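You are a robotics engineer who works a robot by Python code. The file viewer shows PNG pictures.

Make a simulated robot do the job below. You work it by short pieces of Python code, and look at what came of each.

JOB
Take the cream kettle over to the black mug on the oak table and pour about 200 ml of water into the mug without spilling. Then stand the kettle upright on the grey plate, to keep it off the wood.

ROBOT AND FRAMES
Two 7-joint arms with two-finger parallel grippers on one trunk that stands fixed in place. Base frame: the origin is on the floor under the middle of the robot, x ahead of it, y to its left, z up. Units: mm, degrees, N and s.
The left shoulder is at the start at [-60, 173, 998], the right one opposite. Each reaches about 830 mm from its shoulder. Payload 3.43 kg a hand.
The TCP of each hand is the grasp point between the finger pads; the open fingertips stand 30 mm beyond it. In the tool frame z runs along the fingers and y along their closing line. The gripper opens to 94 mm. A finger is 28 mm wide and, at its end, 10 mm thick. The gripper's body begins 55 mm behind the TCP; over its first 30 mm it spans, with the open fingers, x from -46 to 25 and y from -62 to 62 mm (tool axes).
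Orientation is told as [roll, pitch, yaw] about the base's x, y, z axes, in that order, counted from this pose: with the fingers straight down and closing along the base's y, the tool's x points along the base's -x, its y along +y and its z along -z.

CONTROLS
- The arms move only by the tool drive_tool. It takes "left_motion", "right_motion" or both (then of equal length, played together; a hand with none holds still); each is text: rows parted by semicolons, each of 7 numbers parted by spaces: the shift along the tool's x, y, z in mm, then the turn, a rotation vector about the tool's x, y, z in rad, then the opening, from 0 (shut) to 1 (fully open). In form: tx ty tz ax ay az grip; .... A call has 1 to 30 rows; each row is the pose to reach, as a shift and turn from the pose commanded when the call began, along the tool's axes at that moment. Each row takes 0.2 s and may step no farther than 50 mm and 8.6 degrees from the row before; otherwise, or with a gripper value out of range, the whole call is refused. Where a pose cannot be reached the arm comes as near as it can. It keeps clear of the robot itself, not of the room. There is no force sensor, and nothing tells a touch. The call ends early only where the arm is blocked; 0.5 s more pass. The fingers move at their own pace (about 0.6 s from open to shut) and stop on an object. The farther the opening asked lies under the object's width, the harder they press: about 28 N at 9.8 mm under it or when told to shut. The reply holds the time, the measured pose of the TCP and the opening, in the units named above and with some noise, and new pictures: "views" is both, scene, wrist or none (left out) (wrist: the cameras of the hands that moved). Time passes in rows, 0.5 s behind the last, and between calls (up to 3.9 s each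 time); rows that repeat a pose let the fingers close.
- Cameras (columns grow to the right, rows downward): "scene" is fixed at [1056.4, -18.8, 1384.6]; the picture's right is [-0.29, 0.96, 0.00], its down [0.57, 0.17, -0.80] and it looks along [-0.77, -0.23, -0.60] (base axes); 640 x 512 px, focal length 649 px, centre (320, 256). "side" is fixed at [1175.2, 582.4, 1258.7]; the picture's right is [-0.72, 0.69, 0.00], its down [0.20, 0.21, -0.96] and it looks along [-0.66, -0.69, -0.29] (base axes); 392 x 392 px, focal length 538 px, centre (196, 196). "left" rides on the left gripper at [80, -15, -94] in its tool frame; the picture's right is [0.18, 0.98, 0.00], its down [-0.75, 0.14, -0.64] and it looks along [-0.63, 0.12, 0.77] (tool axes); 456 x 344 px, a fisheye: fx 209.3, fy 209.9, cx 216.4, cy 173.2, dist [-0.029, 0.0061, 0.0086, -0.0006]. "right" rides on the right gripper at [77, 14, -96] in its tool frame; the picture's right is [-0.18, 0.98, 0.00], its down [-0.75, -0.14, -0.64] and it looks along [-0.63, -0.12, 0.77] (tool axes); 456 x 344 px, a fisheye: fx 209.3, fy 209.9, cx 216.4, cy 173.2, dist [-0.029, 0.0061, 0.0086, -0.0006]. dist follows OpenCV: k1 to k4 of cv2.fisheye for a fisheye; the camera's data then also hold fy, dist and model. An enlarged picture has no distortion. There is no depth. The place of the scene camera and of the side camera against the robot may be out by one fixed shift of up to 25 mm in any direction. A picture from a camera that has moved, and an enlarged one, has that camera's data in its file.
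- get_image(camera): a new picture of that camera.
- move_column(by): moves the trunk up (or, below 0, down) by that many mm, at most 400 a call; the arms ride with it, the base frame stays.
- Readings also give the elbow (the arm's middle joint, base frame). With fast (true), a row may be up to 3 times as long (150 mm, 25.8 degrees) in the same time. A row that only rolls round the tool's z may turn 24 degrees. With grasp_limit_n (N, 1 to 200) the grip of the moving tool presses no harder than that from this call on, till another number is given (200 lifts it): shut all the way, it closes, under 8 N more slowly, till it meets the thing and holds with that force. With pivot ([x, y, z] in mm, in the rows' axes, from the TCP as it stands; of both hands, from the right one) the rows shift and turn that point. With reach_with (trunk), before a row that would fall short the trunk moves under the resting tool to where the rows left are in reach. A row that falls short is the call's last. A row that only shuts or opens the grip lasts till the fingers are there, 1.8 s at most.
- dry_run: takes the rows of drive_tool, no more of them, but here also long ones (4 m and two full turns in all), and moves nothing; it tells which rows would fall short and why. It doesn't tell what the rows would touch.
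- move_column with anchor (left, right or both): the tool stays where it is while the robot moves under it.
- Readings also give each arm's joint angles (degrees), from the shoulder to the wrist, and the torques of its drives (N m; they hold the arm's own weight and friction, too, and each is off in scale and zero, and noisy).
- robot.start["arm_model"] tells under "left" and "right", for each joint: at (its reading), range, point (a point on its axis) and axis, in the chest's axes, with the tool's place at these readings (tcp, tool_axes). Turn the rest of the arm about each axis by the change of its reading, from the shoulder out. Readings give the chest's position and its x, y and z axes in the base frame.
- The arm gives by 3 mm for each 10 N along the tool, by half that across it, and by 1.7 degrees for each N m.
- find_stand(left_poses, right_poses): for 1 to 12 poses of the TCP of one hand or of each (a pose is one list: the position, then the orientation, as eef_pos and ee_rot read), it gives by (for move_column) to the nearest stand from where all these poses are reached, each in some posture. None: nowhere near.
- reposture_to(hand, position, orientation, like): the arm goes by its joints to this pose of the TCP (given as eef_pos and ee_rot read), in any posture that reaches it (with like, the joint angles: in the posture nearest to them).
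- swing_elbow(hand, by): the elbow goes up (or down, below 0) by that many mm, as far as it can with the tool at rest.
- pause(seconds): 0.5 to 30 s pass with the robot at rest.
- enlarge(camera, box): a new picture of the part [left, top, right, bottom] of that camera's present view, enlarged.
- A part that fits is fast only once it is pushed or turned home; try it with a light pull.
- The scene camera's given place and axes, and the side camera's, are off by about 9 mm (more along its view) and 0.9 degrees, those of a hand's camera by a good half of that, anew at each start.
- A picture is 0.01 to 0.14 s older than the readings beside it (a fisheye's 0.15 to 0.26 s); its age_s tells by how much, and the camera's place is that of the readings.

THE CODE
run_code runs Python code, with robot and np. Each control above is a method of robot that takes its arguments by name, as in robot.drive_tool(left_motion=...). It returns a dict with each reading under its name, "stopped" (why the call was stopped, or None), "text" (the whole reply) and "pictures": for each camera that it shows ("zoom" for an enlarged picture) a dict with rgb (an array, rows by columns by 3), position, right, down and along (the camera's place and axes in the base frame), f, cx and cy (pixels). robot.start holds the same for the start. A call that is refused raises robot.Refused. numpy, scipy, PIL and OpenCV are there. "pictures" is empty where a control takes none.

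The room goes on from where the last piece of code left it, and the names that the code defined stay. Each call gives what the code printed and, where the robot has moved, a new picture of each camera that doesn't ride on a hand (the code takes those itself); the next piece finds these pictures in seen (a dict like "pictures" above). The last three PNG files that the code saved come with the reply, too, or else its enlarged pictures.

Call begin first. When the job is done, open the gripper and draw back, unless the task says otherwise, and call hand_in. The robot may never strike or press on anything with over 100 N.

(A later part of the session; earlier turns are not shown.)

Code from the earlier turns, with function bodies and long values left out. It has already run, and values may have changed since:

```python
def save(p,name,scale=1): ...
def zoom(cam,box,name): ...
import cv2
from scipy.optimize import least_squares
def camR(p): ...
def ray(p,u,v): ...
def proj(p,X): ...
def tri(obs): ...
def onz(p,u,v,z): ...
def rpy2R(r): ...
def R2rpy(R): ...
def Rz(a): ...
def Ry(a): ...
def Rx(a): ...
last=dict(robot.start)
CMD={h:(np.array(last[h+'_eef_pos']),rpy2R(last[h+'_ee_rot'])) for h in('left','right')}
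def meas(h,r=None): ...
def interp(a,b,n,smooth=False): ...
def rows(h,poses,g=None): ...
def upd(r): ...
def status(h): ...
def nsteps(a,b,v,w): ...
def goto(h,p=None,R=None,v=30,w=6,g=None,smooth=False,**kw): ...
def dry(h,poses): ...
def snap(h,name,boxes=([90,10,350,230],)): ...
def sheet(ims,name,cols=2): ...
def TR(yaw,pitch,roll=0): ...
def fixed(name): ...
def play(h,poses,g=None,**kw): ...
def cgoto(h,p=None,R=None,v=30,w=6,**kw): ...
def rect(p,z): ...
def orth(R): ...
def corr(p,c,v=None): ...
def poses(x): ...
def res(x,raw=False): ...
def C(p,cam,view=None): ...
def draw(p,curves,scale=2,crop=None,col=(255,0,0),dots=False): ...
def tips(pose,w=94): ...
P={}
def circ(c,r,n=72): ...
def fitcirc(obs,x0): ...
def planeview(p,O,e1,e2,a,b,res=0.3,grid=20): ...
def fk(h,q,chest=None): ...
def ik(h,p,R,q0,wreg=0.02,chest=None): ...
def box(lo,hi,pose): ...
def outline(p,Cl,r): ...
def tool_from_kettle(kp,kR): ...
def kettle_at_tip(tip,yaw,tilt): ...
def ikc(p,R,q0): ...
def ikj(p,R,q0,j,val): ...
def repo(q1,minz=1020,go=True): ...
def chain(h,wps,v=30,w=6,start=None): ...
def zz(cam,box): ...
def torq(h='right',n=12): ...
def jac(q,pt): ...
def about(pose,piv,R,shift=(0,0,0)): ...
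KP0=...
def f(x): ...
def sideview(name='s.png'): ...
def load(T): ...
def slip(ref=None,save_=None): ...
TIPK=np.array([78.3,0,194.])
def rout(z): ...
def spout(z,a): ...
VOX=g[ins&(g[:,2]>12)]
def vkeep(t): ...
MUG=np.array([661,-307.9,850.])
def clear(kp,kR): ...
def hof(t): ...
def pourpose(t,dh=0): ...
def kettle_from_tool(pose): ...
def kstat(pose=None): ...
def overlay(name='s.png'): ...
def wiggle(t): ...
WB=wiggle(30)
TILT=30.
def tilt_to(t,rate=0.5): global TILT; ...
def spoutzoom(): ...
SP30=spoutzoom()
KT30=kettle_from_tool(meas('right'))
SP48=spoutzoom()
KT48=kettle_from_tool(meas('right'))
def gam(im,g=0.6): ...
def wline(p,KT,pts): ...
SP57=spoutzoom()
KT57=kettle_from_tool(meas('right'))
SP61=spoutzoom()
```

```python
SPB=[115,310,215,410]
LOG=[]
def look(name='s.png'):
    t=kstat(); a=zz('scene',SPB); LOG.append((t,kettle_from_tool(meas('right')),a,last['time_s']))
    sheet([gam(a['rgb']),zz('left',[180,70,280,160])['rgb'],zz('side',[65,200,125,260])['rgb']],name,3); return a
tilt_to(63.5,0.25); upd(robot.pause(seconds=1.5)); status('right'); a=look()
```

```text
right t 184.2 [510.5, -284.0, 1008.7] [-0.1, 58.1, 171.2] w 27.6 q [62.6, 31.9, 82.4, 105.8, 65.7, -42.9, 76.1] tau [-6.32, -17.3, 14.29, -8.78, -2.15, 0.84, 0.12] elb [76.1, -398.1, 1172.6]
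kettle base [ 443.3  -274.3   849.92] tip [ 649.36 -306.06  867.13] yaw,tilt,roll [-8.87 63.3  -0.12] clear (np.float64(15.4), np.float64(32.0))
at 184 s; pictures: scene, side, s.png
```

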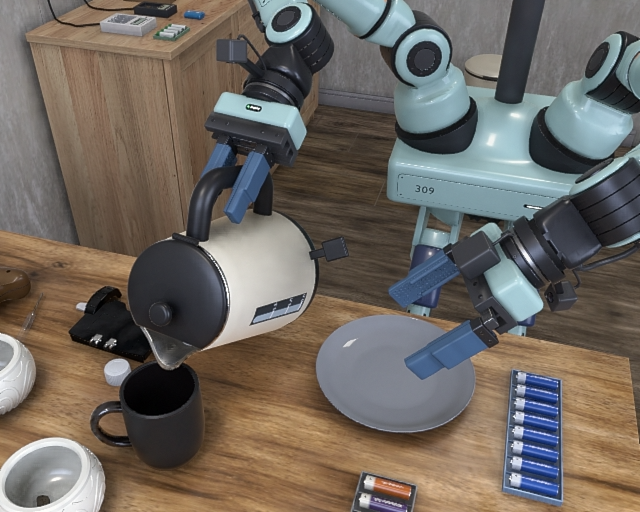

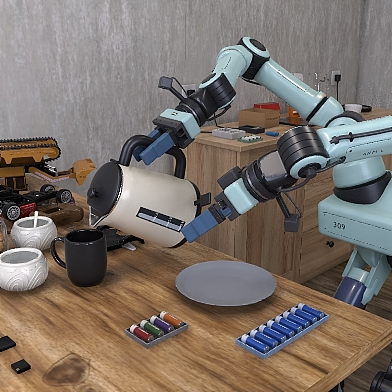

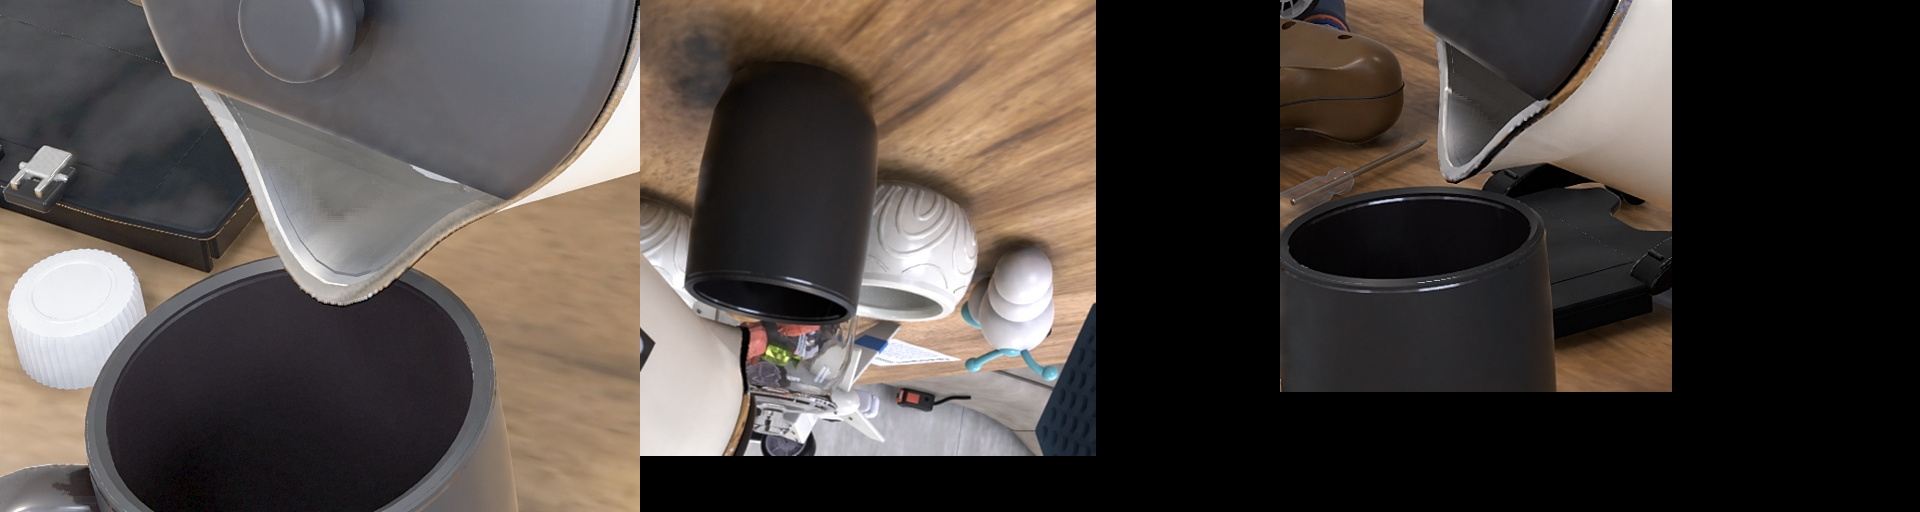

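```python
wline(LOG[-1][2],LOG[-1][1],[(412,166),(430,178),(458,186)])
tilt_to(65.5,0.25); upd(robot.pause(seconds=1.5)); status('right'); a=look()
```

```text
[ 62.26  -7.97 152.28] 862.7 618
[ 62.53  -2.04 154.19] 863.3 635
[ 62.6    4.24 152.89] 862.7 618
right t 188.0 [516.6, -285.2, 1011.6] [-0.4, 56.0, 170.9] w 27.6 q [60.6, 31.9, 81.2, 102.6, 71.5, -43.1, 70.8] tau [-6.13, -17.56, 13.79, -9.11, -2.0, 1.12, 0.11] elb [83.8, -390.3, 1172.8]
kettle base [ 443.78 -274.1   855.41] tip [ 650.29 -306.15  864.98] yaw,tilt,roll [-8.56 65.4   0.28] clear (np.float64(14.3), np.float64(36.3))
at 188 s; pictures: scene, side, s.png
```

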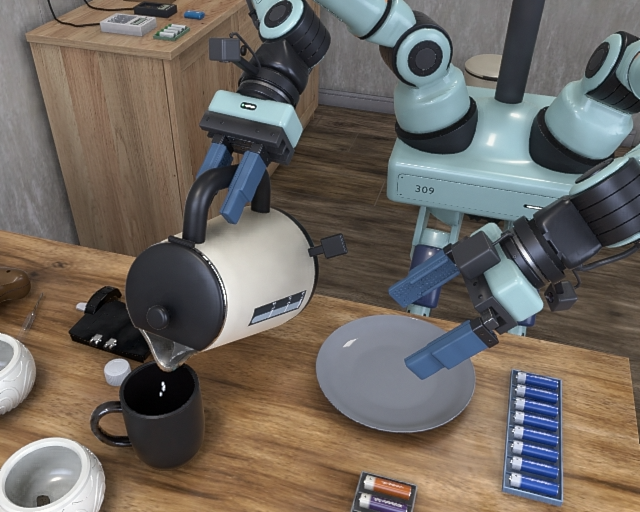

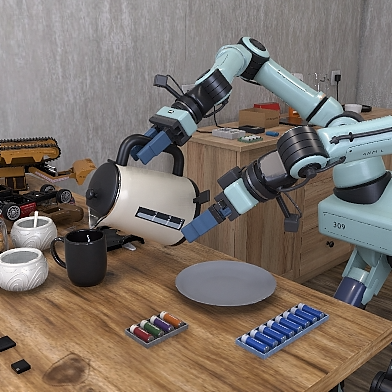

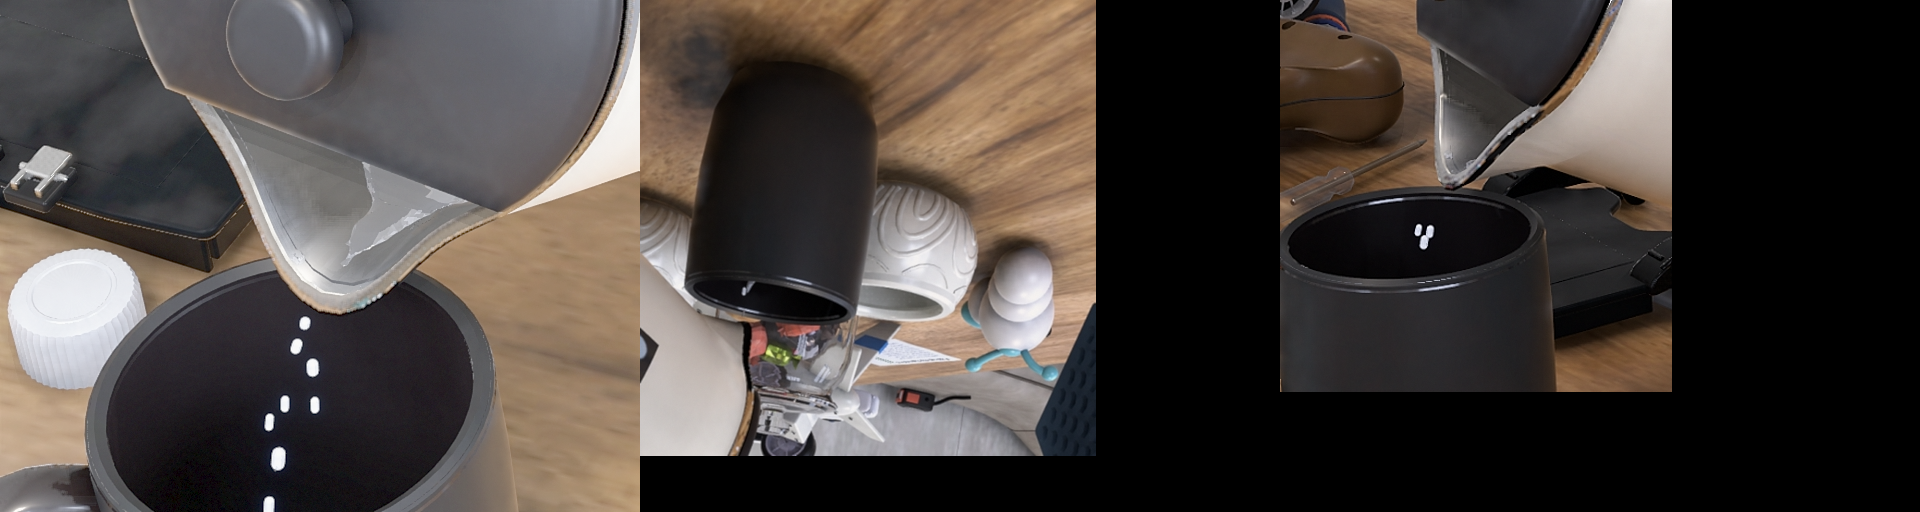

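```python
SPB=[112,335,212,425]
tilt_to(68.3,0.2); a1=zz('scene',SPB); b1=zz('side',[65,200,125,260]); kstat()
upd(robot.pause(seconds=3)); a2=zz('scene',SPB); kstat()
upd(robot.pause(seconds=4)); status('right'); a=look()
sheet([gam(a1['rgb']),b1['rgb'],gam(a2['rgb'])],'s0.png',3)
```

```text
kettle base [ 442.42 -273.75  864.39] tip [ 649.1  -306.13  863.74] yaw,tilt,roll [-8.73 68.2   0.19] clear (np.float64(14.0), np.float64(43.8))
kettle base [ 443.6  -273.99  866.69] tip [ 650.34 -306.01  866.04] yaw,tilt,roll [-8.63 68.2   0.19] clear (np.float64(16.3), np.float64(46.1))
right t 203.0 [523.9, -286.1, 1019.2] [-0.3, 53.2, 171.0] w 27.6 q [57.7, 32.1, 80.3, 98.0, 79.0, -45.0, 63.4] tau [-6.32, -18.33, 13.73, -8.5, -1.72, 1.34, 0.08] elb [92.4, -388.7, 1172.4]
kettle base [ 443.6  -273.99  866.79] tip [ 650.34 -306.01  866.14] yaw,tilt,roll [-8.63 68.2   0.19] clear (np.float64(16.4), np.float64(46.2))
at 203 s; pictures: scene, side, s.png, s0.png
```

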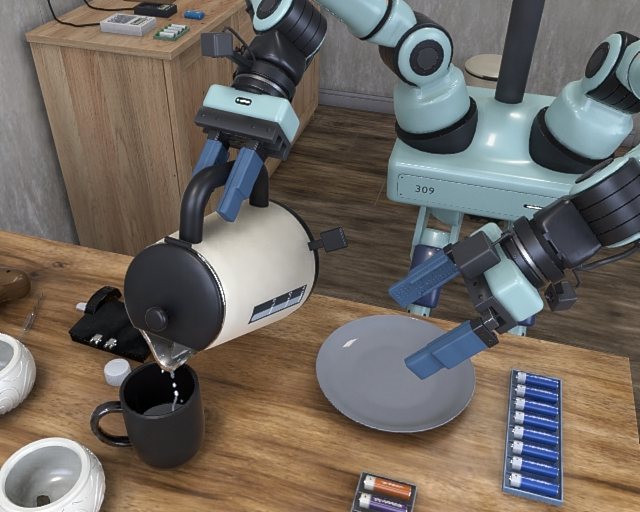

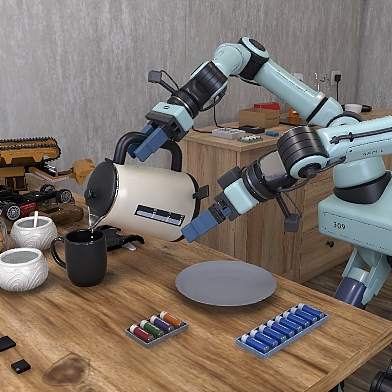

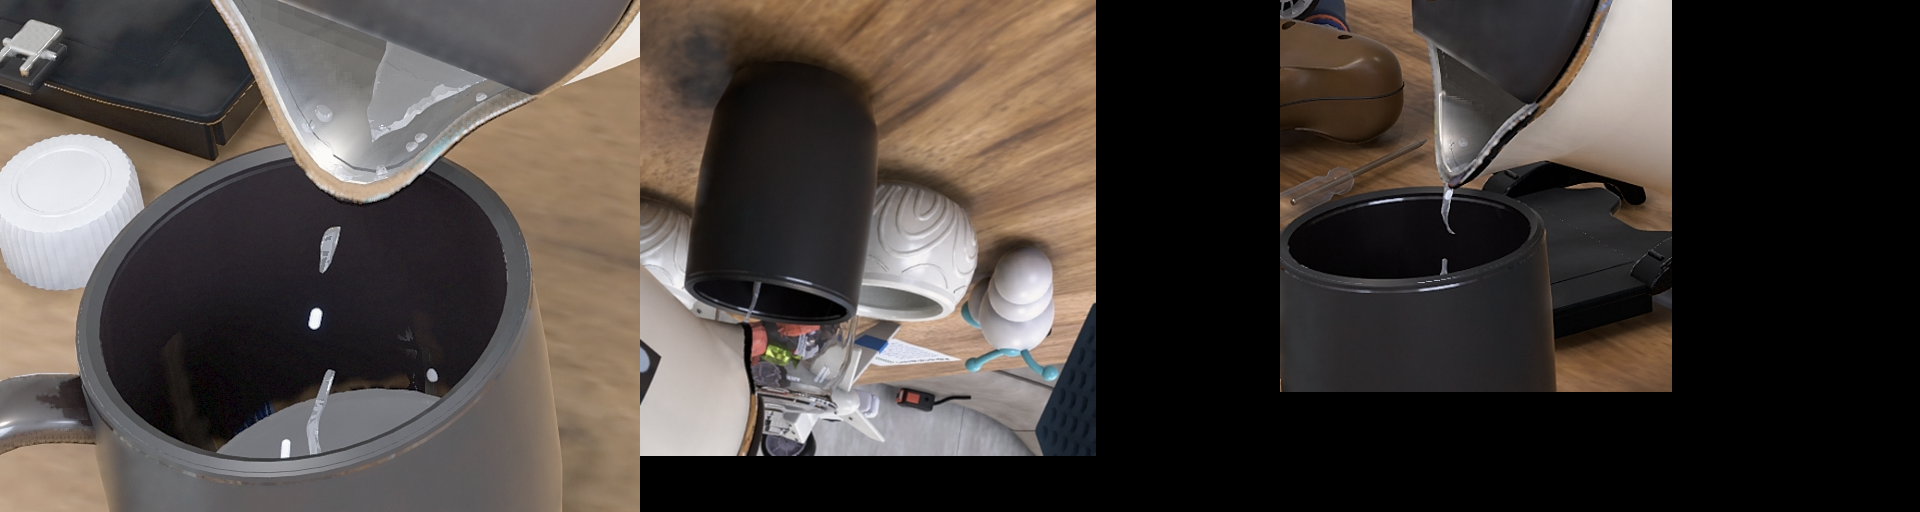

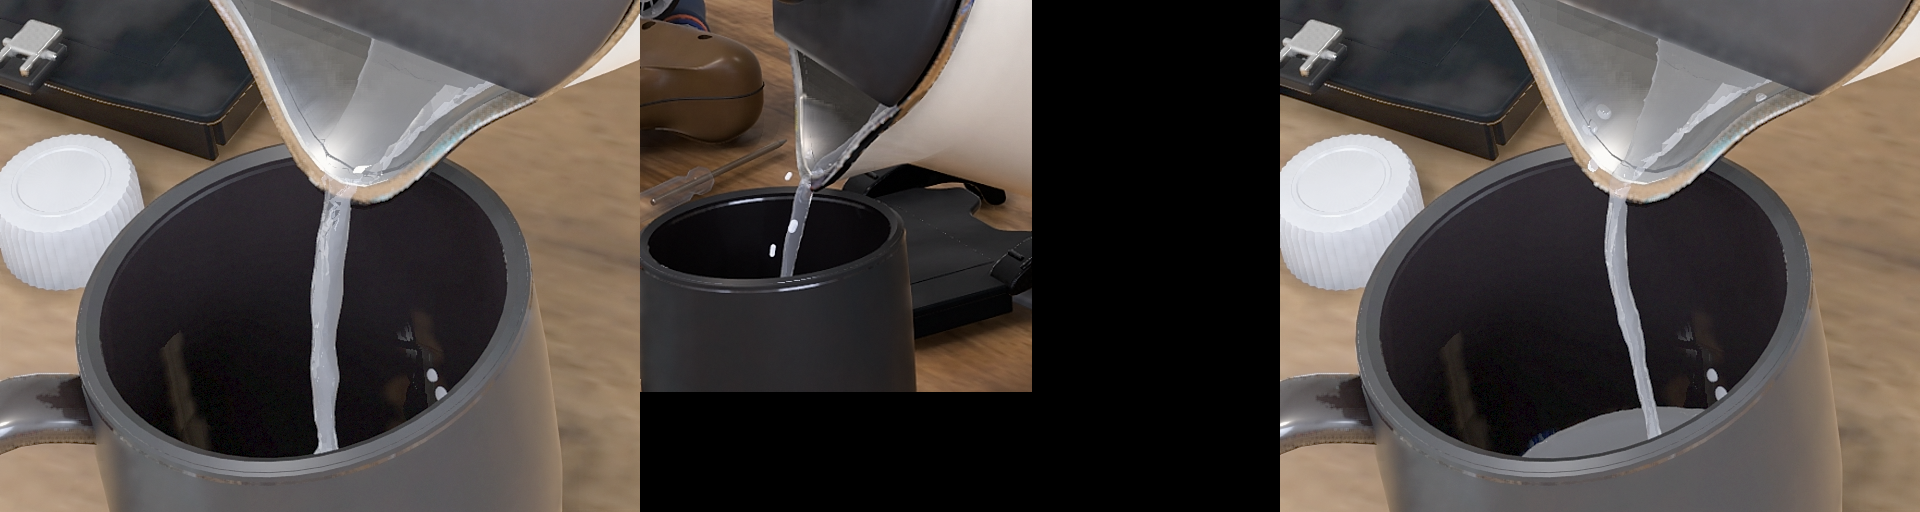

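```python
def level(p,pts,r=37.0):
    out=[]
    for u,v in pts:
        o,d=ray(p,u,v); oc=o[:2]-MUG[:2]; A_=d[:2]@d[:2]; B_=2*oc@d[:2]; C_=oc@oc-r*r
        s=(-B_+np.sqrt(B_*B_-4*A_*C_))/(2*A_); out.append(o[2]+s*d[2]-750)
    return np.array(out)
for r in(35,36,37,38): print(r,level(a,[(225,444),(250,424),(300,402),(370,390),(430,393)],r),level(a2,[(245,454),(290,426),(350,409),(420,410)],r))
print('inner rim r',[np.hypot(*(onz(a,u,v,850)[:2]-MUG[:2])).round(1) for u,v in[(100,335),(507,280),(270,458),(200,195)]])
print('outer rim r',[np.hypot(*(onz(a,u,v,850)[:2]-MUG[:2])).round(1) for u,v in[(78,335),(532,280),(270,474),(190,174)]])
MZ=np.array([0,2,6,12,20,30,45,60,80,100.]); MR=np.array([28,31,34.5,37.5,39.7,41,41.8,42,41.5,40.8])
cv=[circ([MUG[0],MUG[1],750+z],r) for z,r in zip(MZ,MR)]
sheet([draw(P['si_m'],cv,2.5,[110,60,320,320]),draw(P['L4_1'],cv,4.3,[220,230,345,390])],'s.png')
```

```text
35 [34.54 34.97 34.38 33.87 34.73] [27.86 28.67 28.73 28.65]
36 [33.18 33.74 33.25 32.71 33.38] [26.57 27.51 27.59 27.35]
37 [31.84 32.51 32.11 31.55 32.04] [25.29 26.35 26.45 26.06]
38 [30.51 31.29 30.98 30.39 30.72] [24.01 25.19 25.3  24.78]
inner rim r [np.float64(36.7), np.float64(36.3), np.float64(36.3), np.float64(35.9)]
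outer rim r [np.float64(40.6), np.float64(40.9), np.float64(39.8), np.float64(41.9)]
at 203 s; pictures: s.png
```

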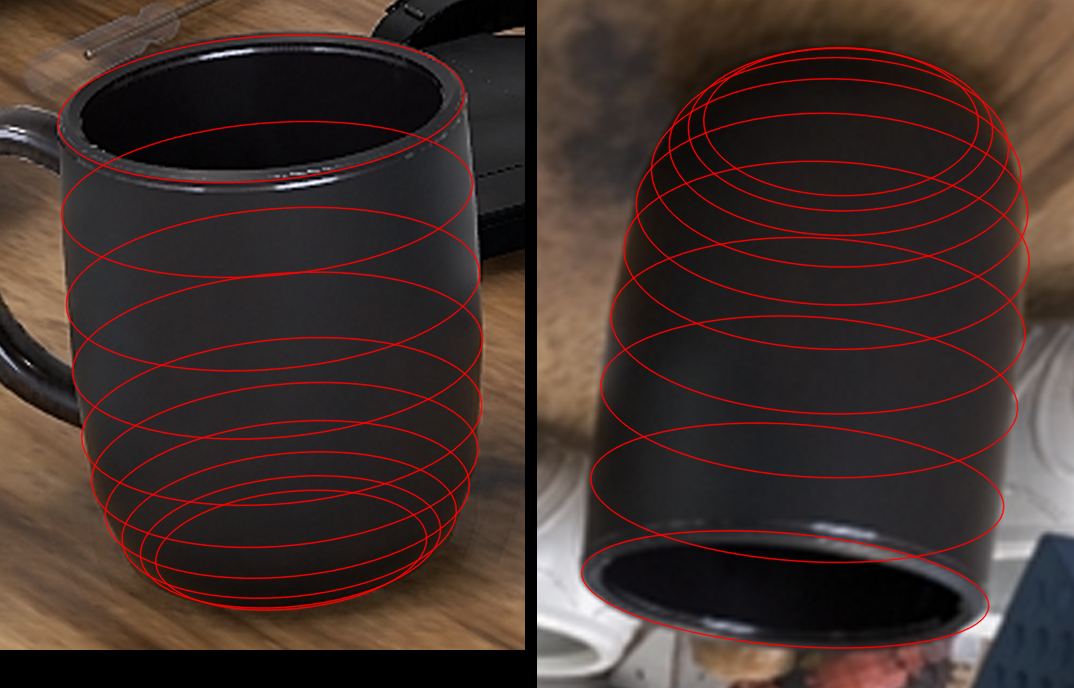

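```python
def rin(z): return np.interp(z,[5,6,12,20,30,45,60,80,100],[27,29,32.7,35,36.2,37.2,37.5,37.1,36.4])
def mvol(h,floor=5):
    z=np.arange(floor,h,0.05); return float((np.pi*rin(z)**2).sum()*0.05/1000)
def autolevel(p):
    g=cv2.GaussianBlur(cv2.cvtColor(p['rgb'],cv2.COLOR_RGB2GRAY).astype('f4'),(0,0),1.0)
    az=np.arctan2(*(MUG[:2]-p['position'][:2])[::-1]); hs=np.arange(26,80,0.1); prof=[]
    for h in hs:
        an=az+np.radians(np.r_[np.linspace(-35,-12,14),np.linspace(12,35,14)]); X=np.stack([MUG[0]+rin(h)*np.cos(an),MUG[1]+rin(h)*np.sin(an),np.full(len(an),750+h)],1)
        uv=(proj(p,X)-0.5).astype('f4'); prof.append(np.median(cv2.remap(g,uv[None,:,0],uv[None,:,1],cv2.INTER_LINEAR)))
    prof=np.array(prof); d=prof[:-10]-prof[10:]; i=np.argmax(d); h=hs[i+5]; return round(h,1),round(mvol(h)),round(float(d[i]))
print(autolevel(a),autolevel(a2))
b=zz('scene',SPB); print('now',autolevel(b),kstat())
tilt_to(69.9,0.15)
for i in range(4):
    upd(robot.pause(seconds=3)); b=zz('scene',SPB); print(last['time_s'],autolevel(b))
a=look()
```

```text
(np.float64(32.6), 100, 59) (np.float64(27.5), 79, 58)
kettle base [ 443.6  -273.99  866.79] tip [ 650.34 -306.01  866.14] yaw,tilt,roll [-8.63 68.2   0.19] clear (np.float64(16.4), np.float64(46.2))
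now (np.float64(35.2), 111, 54) 68.19961202670768
213.0 (np.float64(45.5), 155, 59)
216.5 (np.float64(47.7), 164, 33)
219.8 (np.float64(49.5), 172, 61)
223.1 (np.float64(51.0), 179, 52)
kettle base [ 442.41 -273.17  872.32] tip [ 649.02 -305.25  865.1 ] yaw,tilt,roll [-9.3  70.   -0.51] clear (np.float64(15.4), np.float64(50.9))
at 224 s; pictures: scene, side, s.png
```

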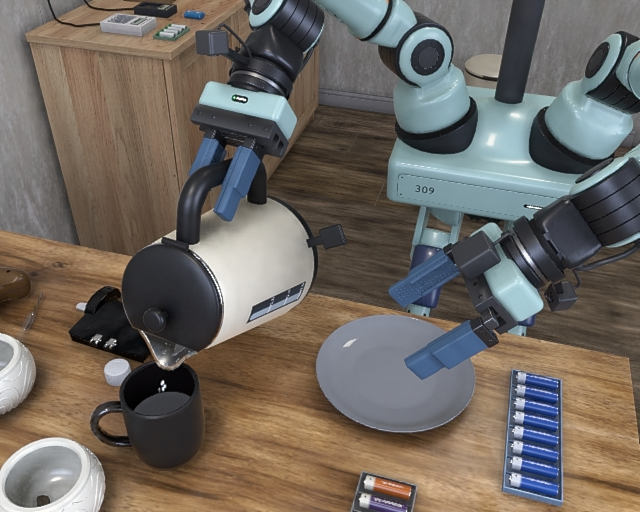

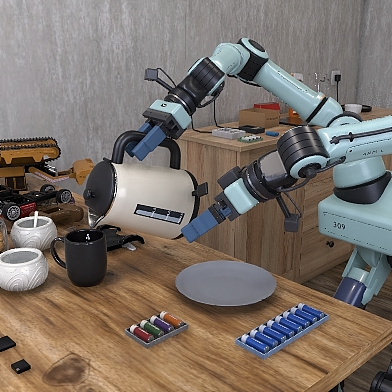

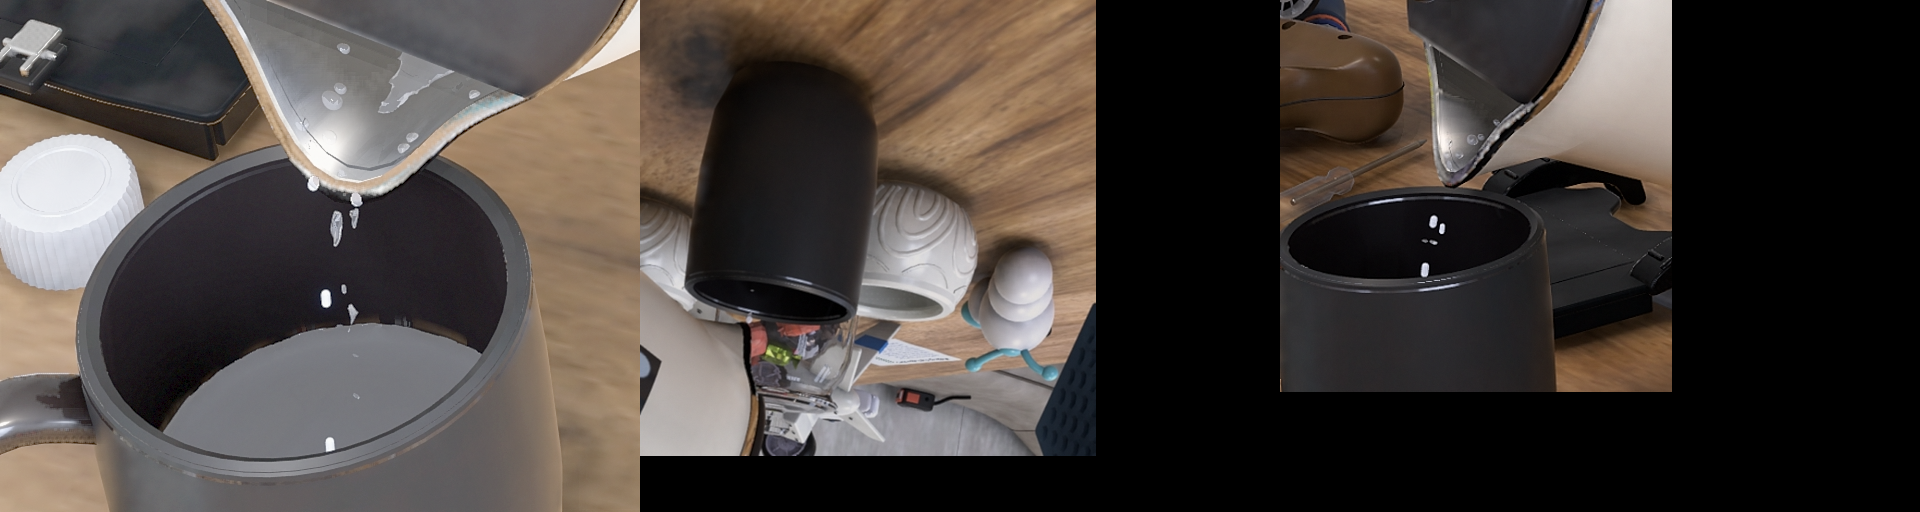

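```python
print('now',autolevel(zz('scene',SPB)))
tilt_to(70.4,0.15)
for i in range(14):
    b=zz('scene',SPB); L=autolevel(b); print(last['time_s'],L)
    if L[1]>=197: break
    if i in(6,10) and L[1]<194: tilt_to(TILT+0.15,0.15)
    else: upd(robot.pause(seconds=1))
kstat()
tilt_to(63,0.8); upd(robot.pause(seconds=3))
a=look(); print(autolevel(a))
```

```text
now (np.float64(52.0), 183, 55)
228.8 (np.float64(52.5), 185, 61)
230.1 (np.float64(52.8), 187, 61)
231.4 (np.float64(52.9), 187, 59)
232.6 (np.float64(53.1), 188, 58)
233.9 (np.float64(53.1), 188, 58)
235.2 (np.float64(53.6), 190, 62)
236.5 (np.float64(54.0), 192, 62)
237.4 (np.float64(54.0), 192, 59)
238.7 (np.float64(54.4), 194, 58)
240.0 (np.float64(55.3), 198, 57)
kettle base [ 443.01 -273.56  874.28] tip [ 649.52 -305.54  864.5 ] yaw,tilt,roll [-8.58 70.7   0.24] clear (np.float64(14.8), np.float64(52.6))
kettle base [ 442.65 -271.25  849.1 ] tip [ 648.65 -303.22  866.68] yaw,tilt,roll [-8.6  63.2   0.23] clear (np.float64(15.6), np.float64(31.3))
(np.float64(55.7), 199, 64)
at 246 s; pictures: scene, side, s.png
```

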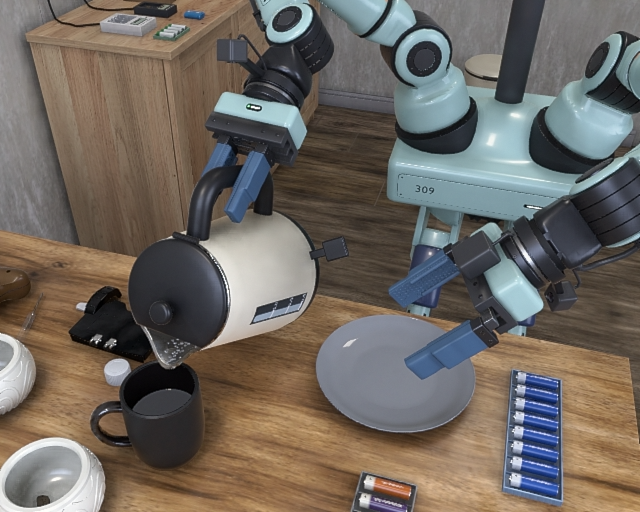

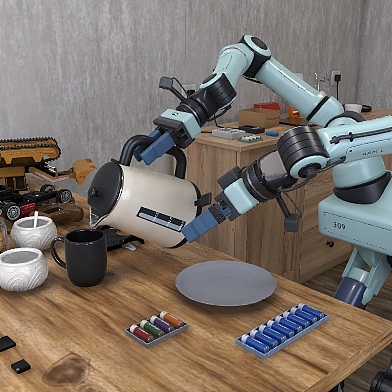

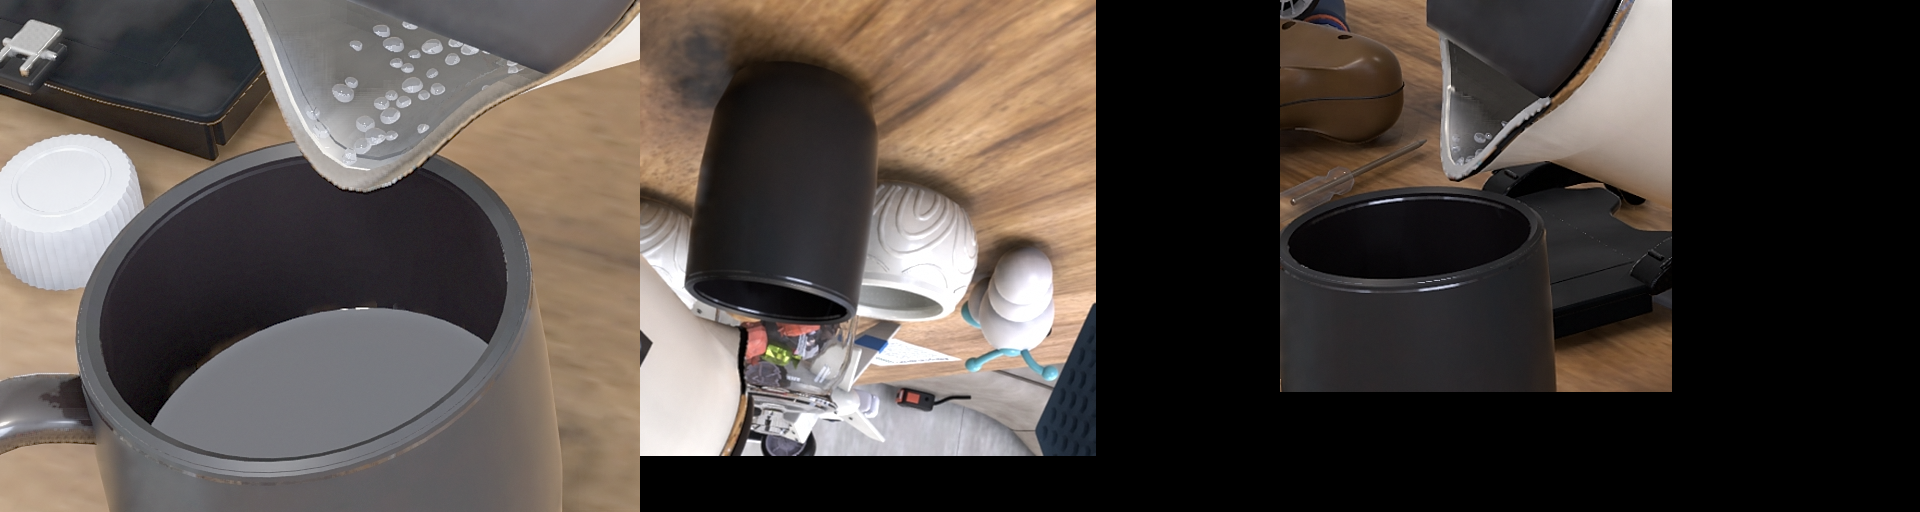

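```python
pts=[(153,426),(175,392),(205,362),(260,329),(320,311),(400,310),(450,322),(487,342)]
for r in(35.5,36.5,37,37.5,38.5): L=level(a,pts,r); print(r,L,L.std().round(2))
tilt_to(30,0.6); upd(robot.pause(seconds=2)); kstat(); slip()
WA=wiggle(30)
d=(WB[0][0]+WB[1][0]-WA[0][0]-WA[1][0])/2
kp,kR=kettle_from_tool(meas('right'))
def wcom(V,kR):
    h=VOX@kR[2]; i=np.argsort(h)[:int(V*1000/8)]; return VOX[i].mean(0)
cm=(wcom(660,kR)*660-wcom(460,kR)*460)/200; Jz=jac(WA[0][1],kp+kR@cm)[:,2]
print('d',d,'per litre',Jz*9.81,'ml',d/(Jz*9.81)*1000)
```

```text
35.5 [59.34 58.85 58.71 58.4  58.14 57.88 58.71 60.19] 0.68
36.5 [57.14 57.26 57.41 57.29 57.06 56.66 57.19 58.02] 0.36
37 [56.1  56.49 56.76 56.73 56.51 56.05 56.45 56.99] 0.3
37.5 [55.09 55.72 56.12 56.17 55.97 55.45 55.72 55.99] 0.34
38.5 [53.15 54.21 54.85 55.06 54.89 54.25 54.27 54.08] 0.57
kettle base [ 485.6  -280.36  815.35] tip [ 648.99 -306.77  943.3 ] yaw,tilt,roll [-9.04 30.31  0.12] clear (np.float64(28.5), np.float64(27.0))
slip px [(-1, 7, 0.95), (337, 135, 0.69)] f 535.9
tau [ -5.17 -14.64  15.76  -3.63  -3.83  -1.45   0.08] sd [0.13 0.15 0.14 0.16 0.03 0.03 0.02]
tau [ -5.19 -14.53  15.81  -3.62  -3.82  -1.43   0.09] sd [0.2  0.21 0.18 0.2  0.02 0.03 0.03]
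d [-0.4  -0.47  0.99 -0.07 -0.42 -0.09 -0.  ] per litre [-1.77 -2.68  4.87 -1.15 -2.22 -0.81 -0.  ] ml [ 227.29  176.84  202.57   59.34  187.45  116.29 3630.37]
at 283 s; pictures: scene, side, 408_zoom.png
```

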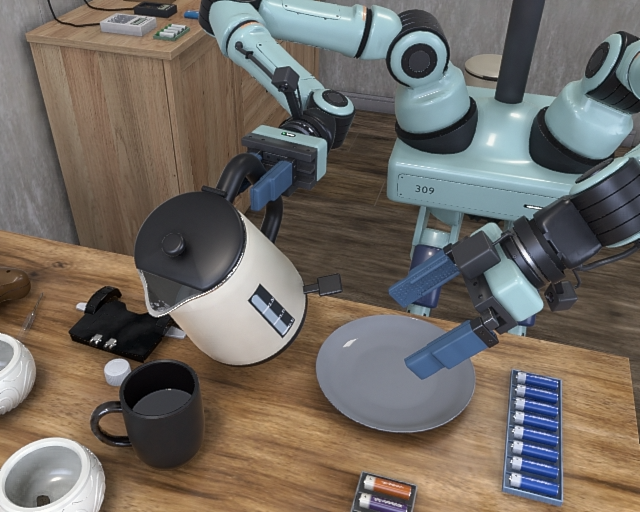

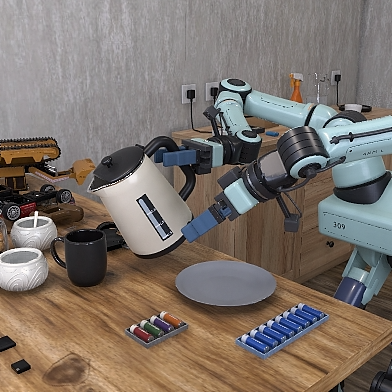

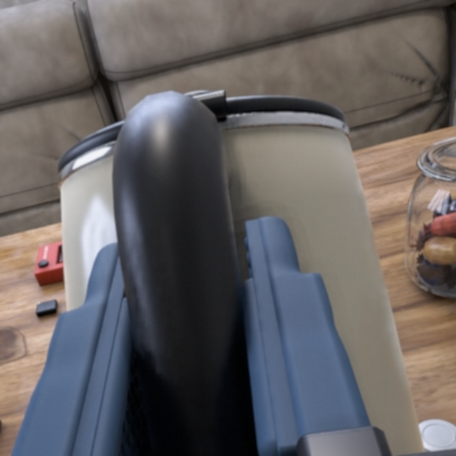

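```python
cgoto('left',[470,150,920],TR(-85,-52),v=20); status('left')
PV=[zz('scene',[305,305,490,445]),zz('side',[165,235,290,330]),zz('left',[140,10,310,130]),P['si_p'],P['L2_1'],P['L6_1']]
x=np.array([485,-84,771.5,98.5])
for it in range(3):
    obs=[]
    for p in PV:
        im=p['rgb'].astype('f4'); g=cv2.GaussianBlur((im[...,2]-im[...,0])/(im.sum(-1)+30),(0,0),0.8); l=[]
        for an in np.linspace(0,2*np.pi,90,endpoint=False):
            rs=x[3]+np.arange(-5,5,0.1); X=np.stack([x[0]+rs*np.cos(an),x[1]+rs*np.sin(an),np.full(len(rs),x[2])],1); uv=proj(p,X)
            if uv.min()<3 or uv[:,0].max()>g.shape[1]-3 or uv[:,1].max()>g.shape[0]-3: continue
            pr=cv2.remap(g,(uv[None,:,0]-.5).astype('f4'),(uv[None,:,1]-.5).astype('f4'),cv2.INTER_LINEAR)[0]
            if pr[:10].mean()-pr[-10:].mean()<0.12: continue
            i=np.argmin(abs(pr-(pr[:10].mean()+pr[-10:].mean())/2)); l.append(uv[i])
        obs.append((p,l))
    s=least_squares(lambda x:[np.hypot(*(onz(p,u,v,x[2])[:2]-x[:2]))-x[3] for p,l in obs for u,v in l],x,loss='cauchy',f_scale=0.5); x=s.x; print(x,[len(l) for _,l in obs],np.median(abs(s.fun)))
PL=x.copy()
sheet([draw(p,[circ(PL[:3],PL[3])],1) for p in PV[:3]],'s.png',3)
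```

```text
left t 285.7 [466.2, 151.1, 923.8] [-0.9, -51.6, -84.1] w 93.9 q [39.8, 46.1, 56.9, 73.3, -6.4, 64.4, -86.1] tau [-3.51, -12.96, 4.18, -4.61, 0.6, 0.02, 0.06] elb [165.3, 372.6, 1102.3]
[483.56 -85.23 769.96  99.93] [90, 90, 24, 81, 49, 30] 0.23953326325736413
[483.43 -85.3  769.85  99.98] [90, 90, 40, 82, 50, 30] 0.26835215817207825
[483.42 -85.31 769.83  99.97] [90, 90, 44, 82, 50, 30] 0.2837782834756766
at 286 s; pictures: scene, side, s.png
```

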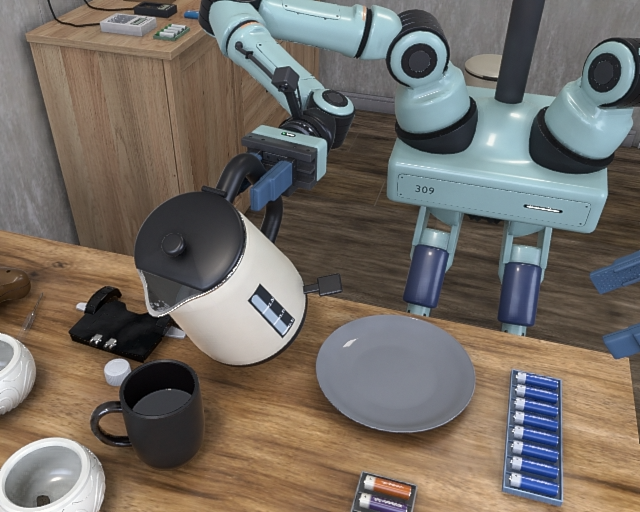

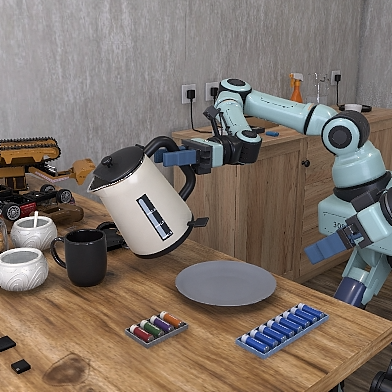

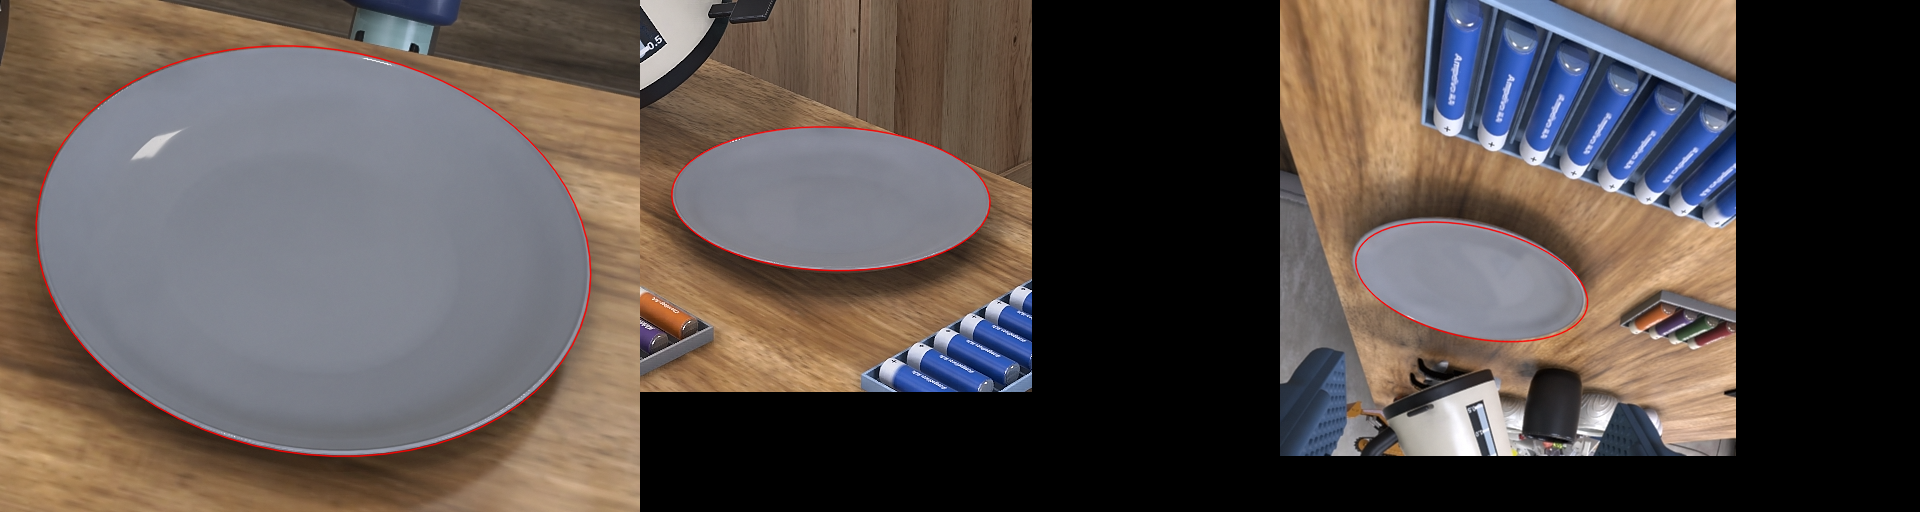

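```python
def kpose(x,y,z,yaw,t): return tool_from_kettle(np.array([x,y,z],float),Rz(yaw)@Ry(t))
YP=15
wp=[kpose(478,-262,815,0,13),kpose(PL[0],PL[1],808,YP,9)]
print(dry('right',chain('right',wp+[kpose(PL[0],PL[1],790,YP,0),kpose(PL[0],PL[1],755,YP,-2)],40,6)))
ps=interp(CMD['right'],wp[0],30,True); print([min(clear(*kettle_from_tool(p))[i] for p in ps) for i in(0,1)])
play('right',ps); play('right',interp(wp[0],wp[1],30,True)); upd(robot.pause(seconds=1.5)); status('right'); kstat(); q=slip()
def overlay2(name='s.png'):
    kp,kR=kettle_from_tool(meas('right')); W=lambda X: np.atleast_2d(X)@kR.T+kp
    a=np.linspace(-np.pi,np.pi,100); r=61+spout(194,a); rim=W(np.stack([r*np.cos(a),r*np.sin(a),np.full(100,194)],1))
    cv=[rim,W(circ([0,0,0],76)),W(KP0['knob']),W(KP0['paddle']),W(TIPK)]
    V=[zz('scene',[280,180,520,450]),zz('side',[145,140,305,315]),zz('left',[130,30,300,200])]
    sheet([draw(V[0],cv,1.2,[70,0,570,512]),draw(V[1],cv,1.55),draw(V[2],cv,1.35)],name,3); return V
V=overlay2()
```

```text
every row is in reach
[np.float64(28.7), np.float64(28.2)]
right t 300.4 [397.3, -108.5, 956.1] [-179.7, 67.5, 15.3] w 27.6 q [59.3, 75.2, 67.8, 136.4, -47.4, -68.9, 109.2] tau [-5.97, -12.44, 15.64, 2.23, -3.96, -1.53, 0.04] elb [117.4, -438.0, 932.4]
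kettle base [483.93 -85.71 808.46] tip [587.77 -58.38 988.01] yaw,tilt,roll [14.92  8.9   0.1 ] clear (np.float64(162.1), np.float64(46.7))
slip px [(-6, 8, 0.97), (0, 10, 0.82)] f 535.9
at 300 s; pictures: scene, side, s.png
```

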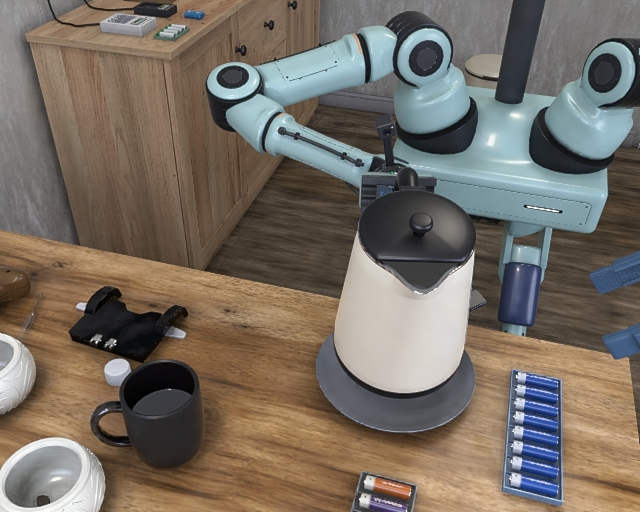

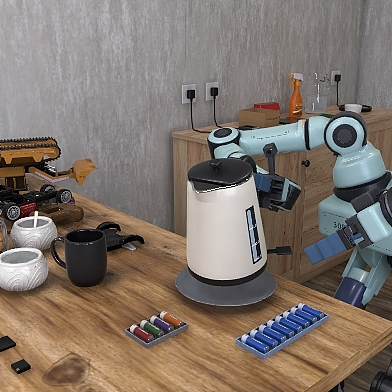

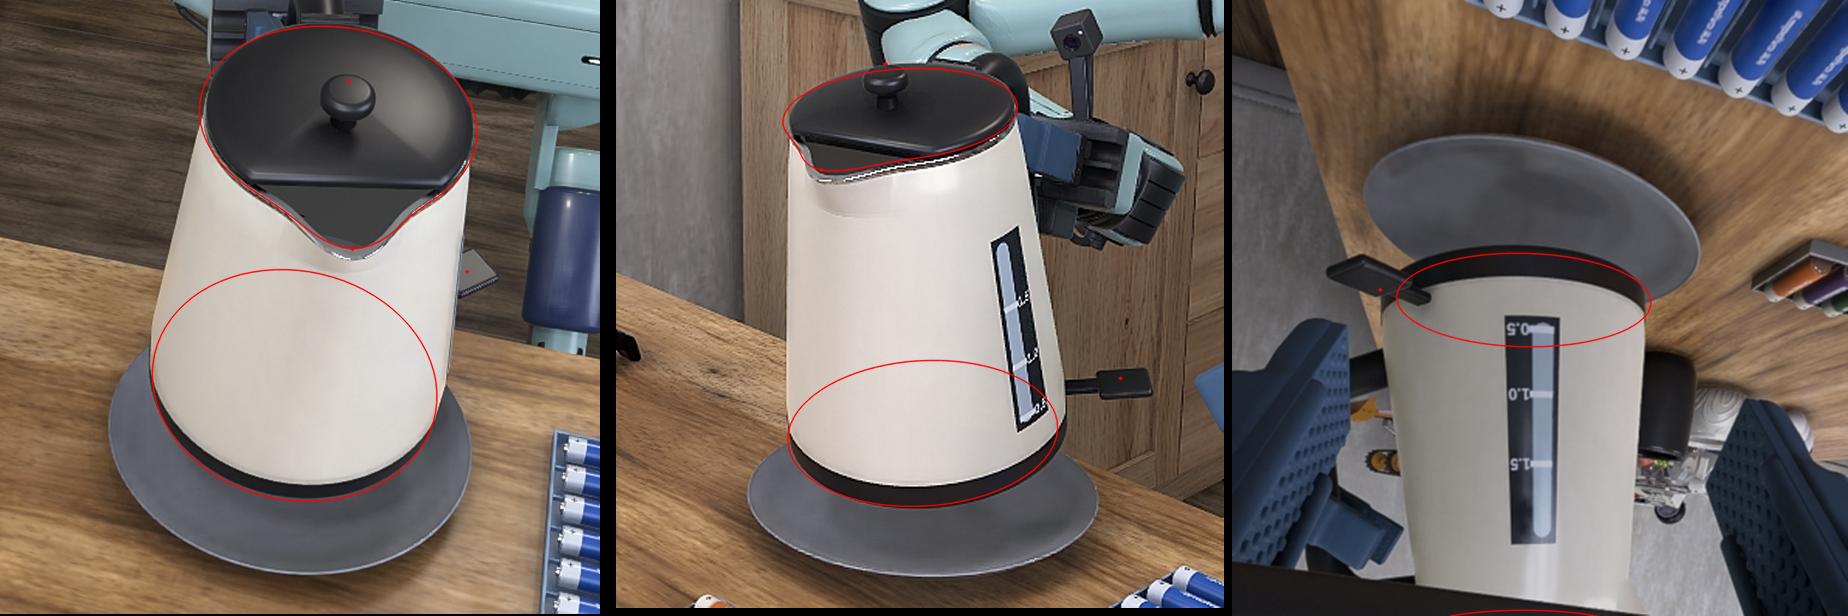

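```python
play('right',interp(CMD['right'],kpose(PL[0]+2,PL[1],787,YP,-1.5),25,True)); upd(robot.pause(seconds=2)); status('right'); kstat(); q=slip()
A=zz('scene',[290,185,520,430]); Bq=zz('side',[160,150,300,305])
sheet([cv2.resize(A['rgb'],None,fx=1.5,fy=1.5,interpolation=cv2.INTER_CUBIC),cv2.resize(Bq['rgb'],None,fx=2,fy=2,interpolation=cv2.INTER_CUBIC)],'s.png')
```

```text
right t 307.5 [374.6, -115.9, 915.5] [-179.8, 57.5, 15.5] w 27.6 q [61.4, 83.7, 58.7, 130.5, -71.6, -71.6, 116.8] tau [-5.96, -12.1, 14.73, 4.57, -3.7, -2.06, 0.04] elb [100.8, -433.2, 878.8]
kettle base [484.54 -86.27 785.66] tip [556.58 -67.07 981.13] yaw,tilt,roll [15.21 -1.1   0.11] clear (np.float64(162.5), np.float64(34.2))
slip px [(-5, 9, 0.98), (-1, 11, 0.83)] f 535.9
at 308 s; pictures: scene, side, s.png
```

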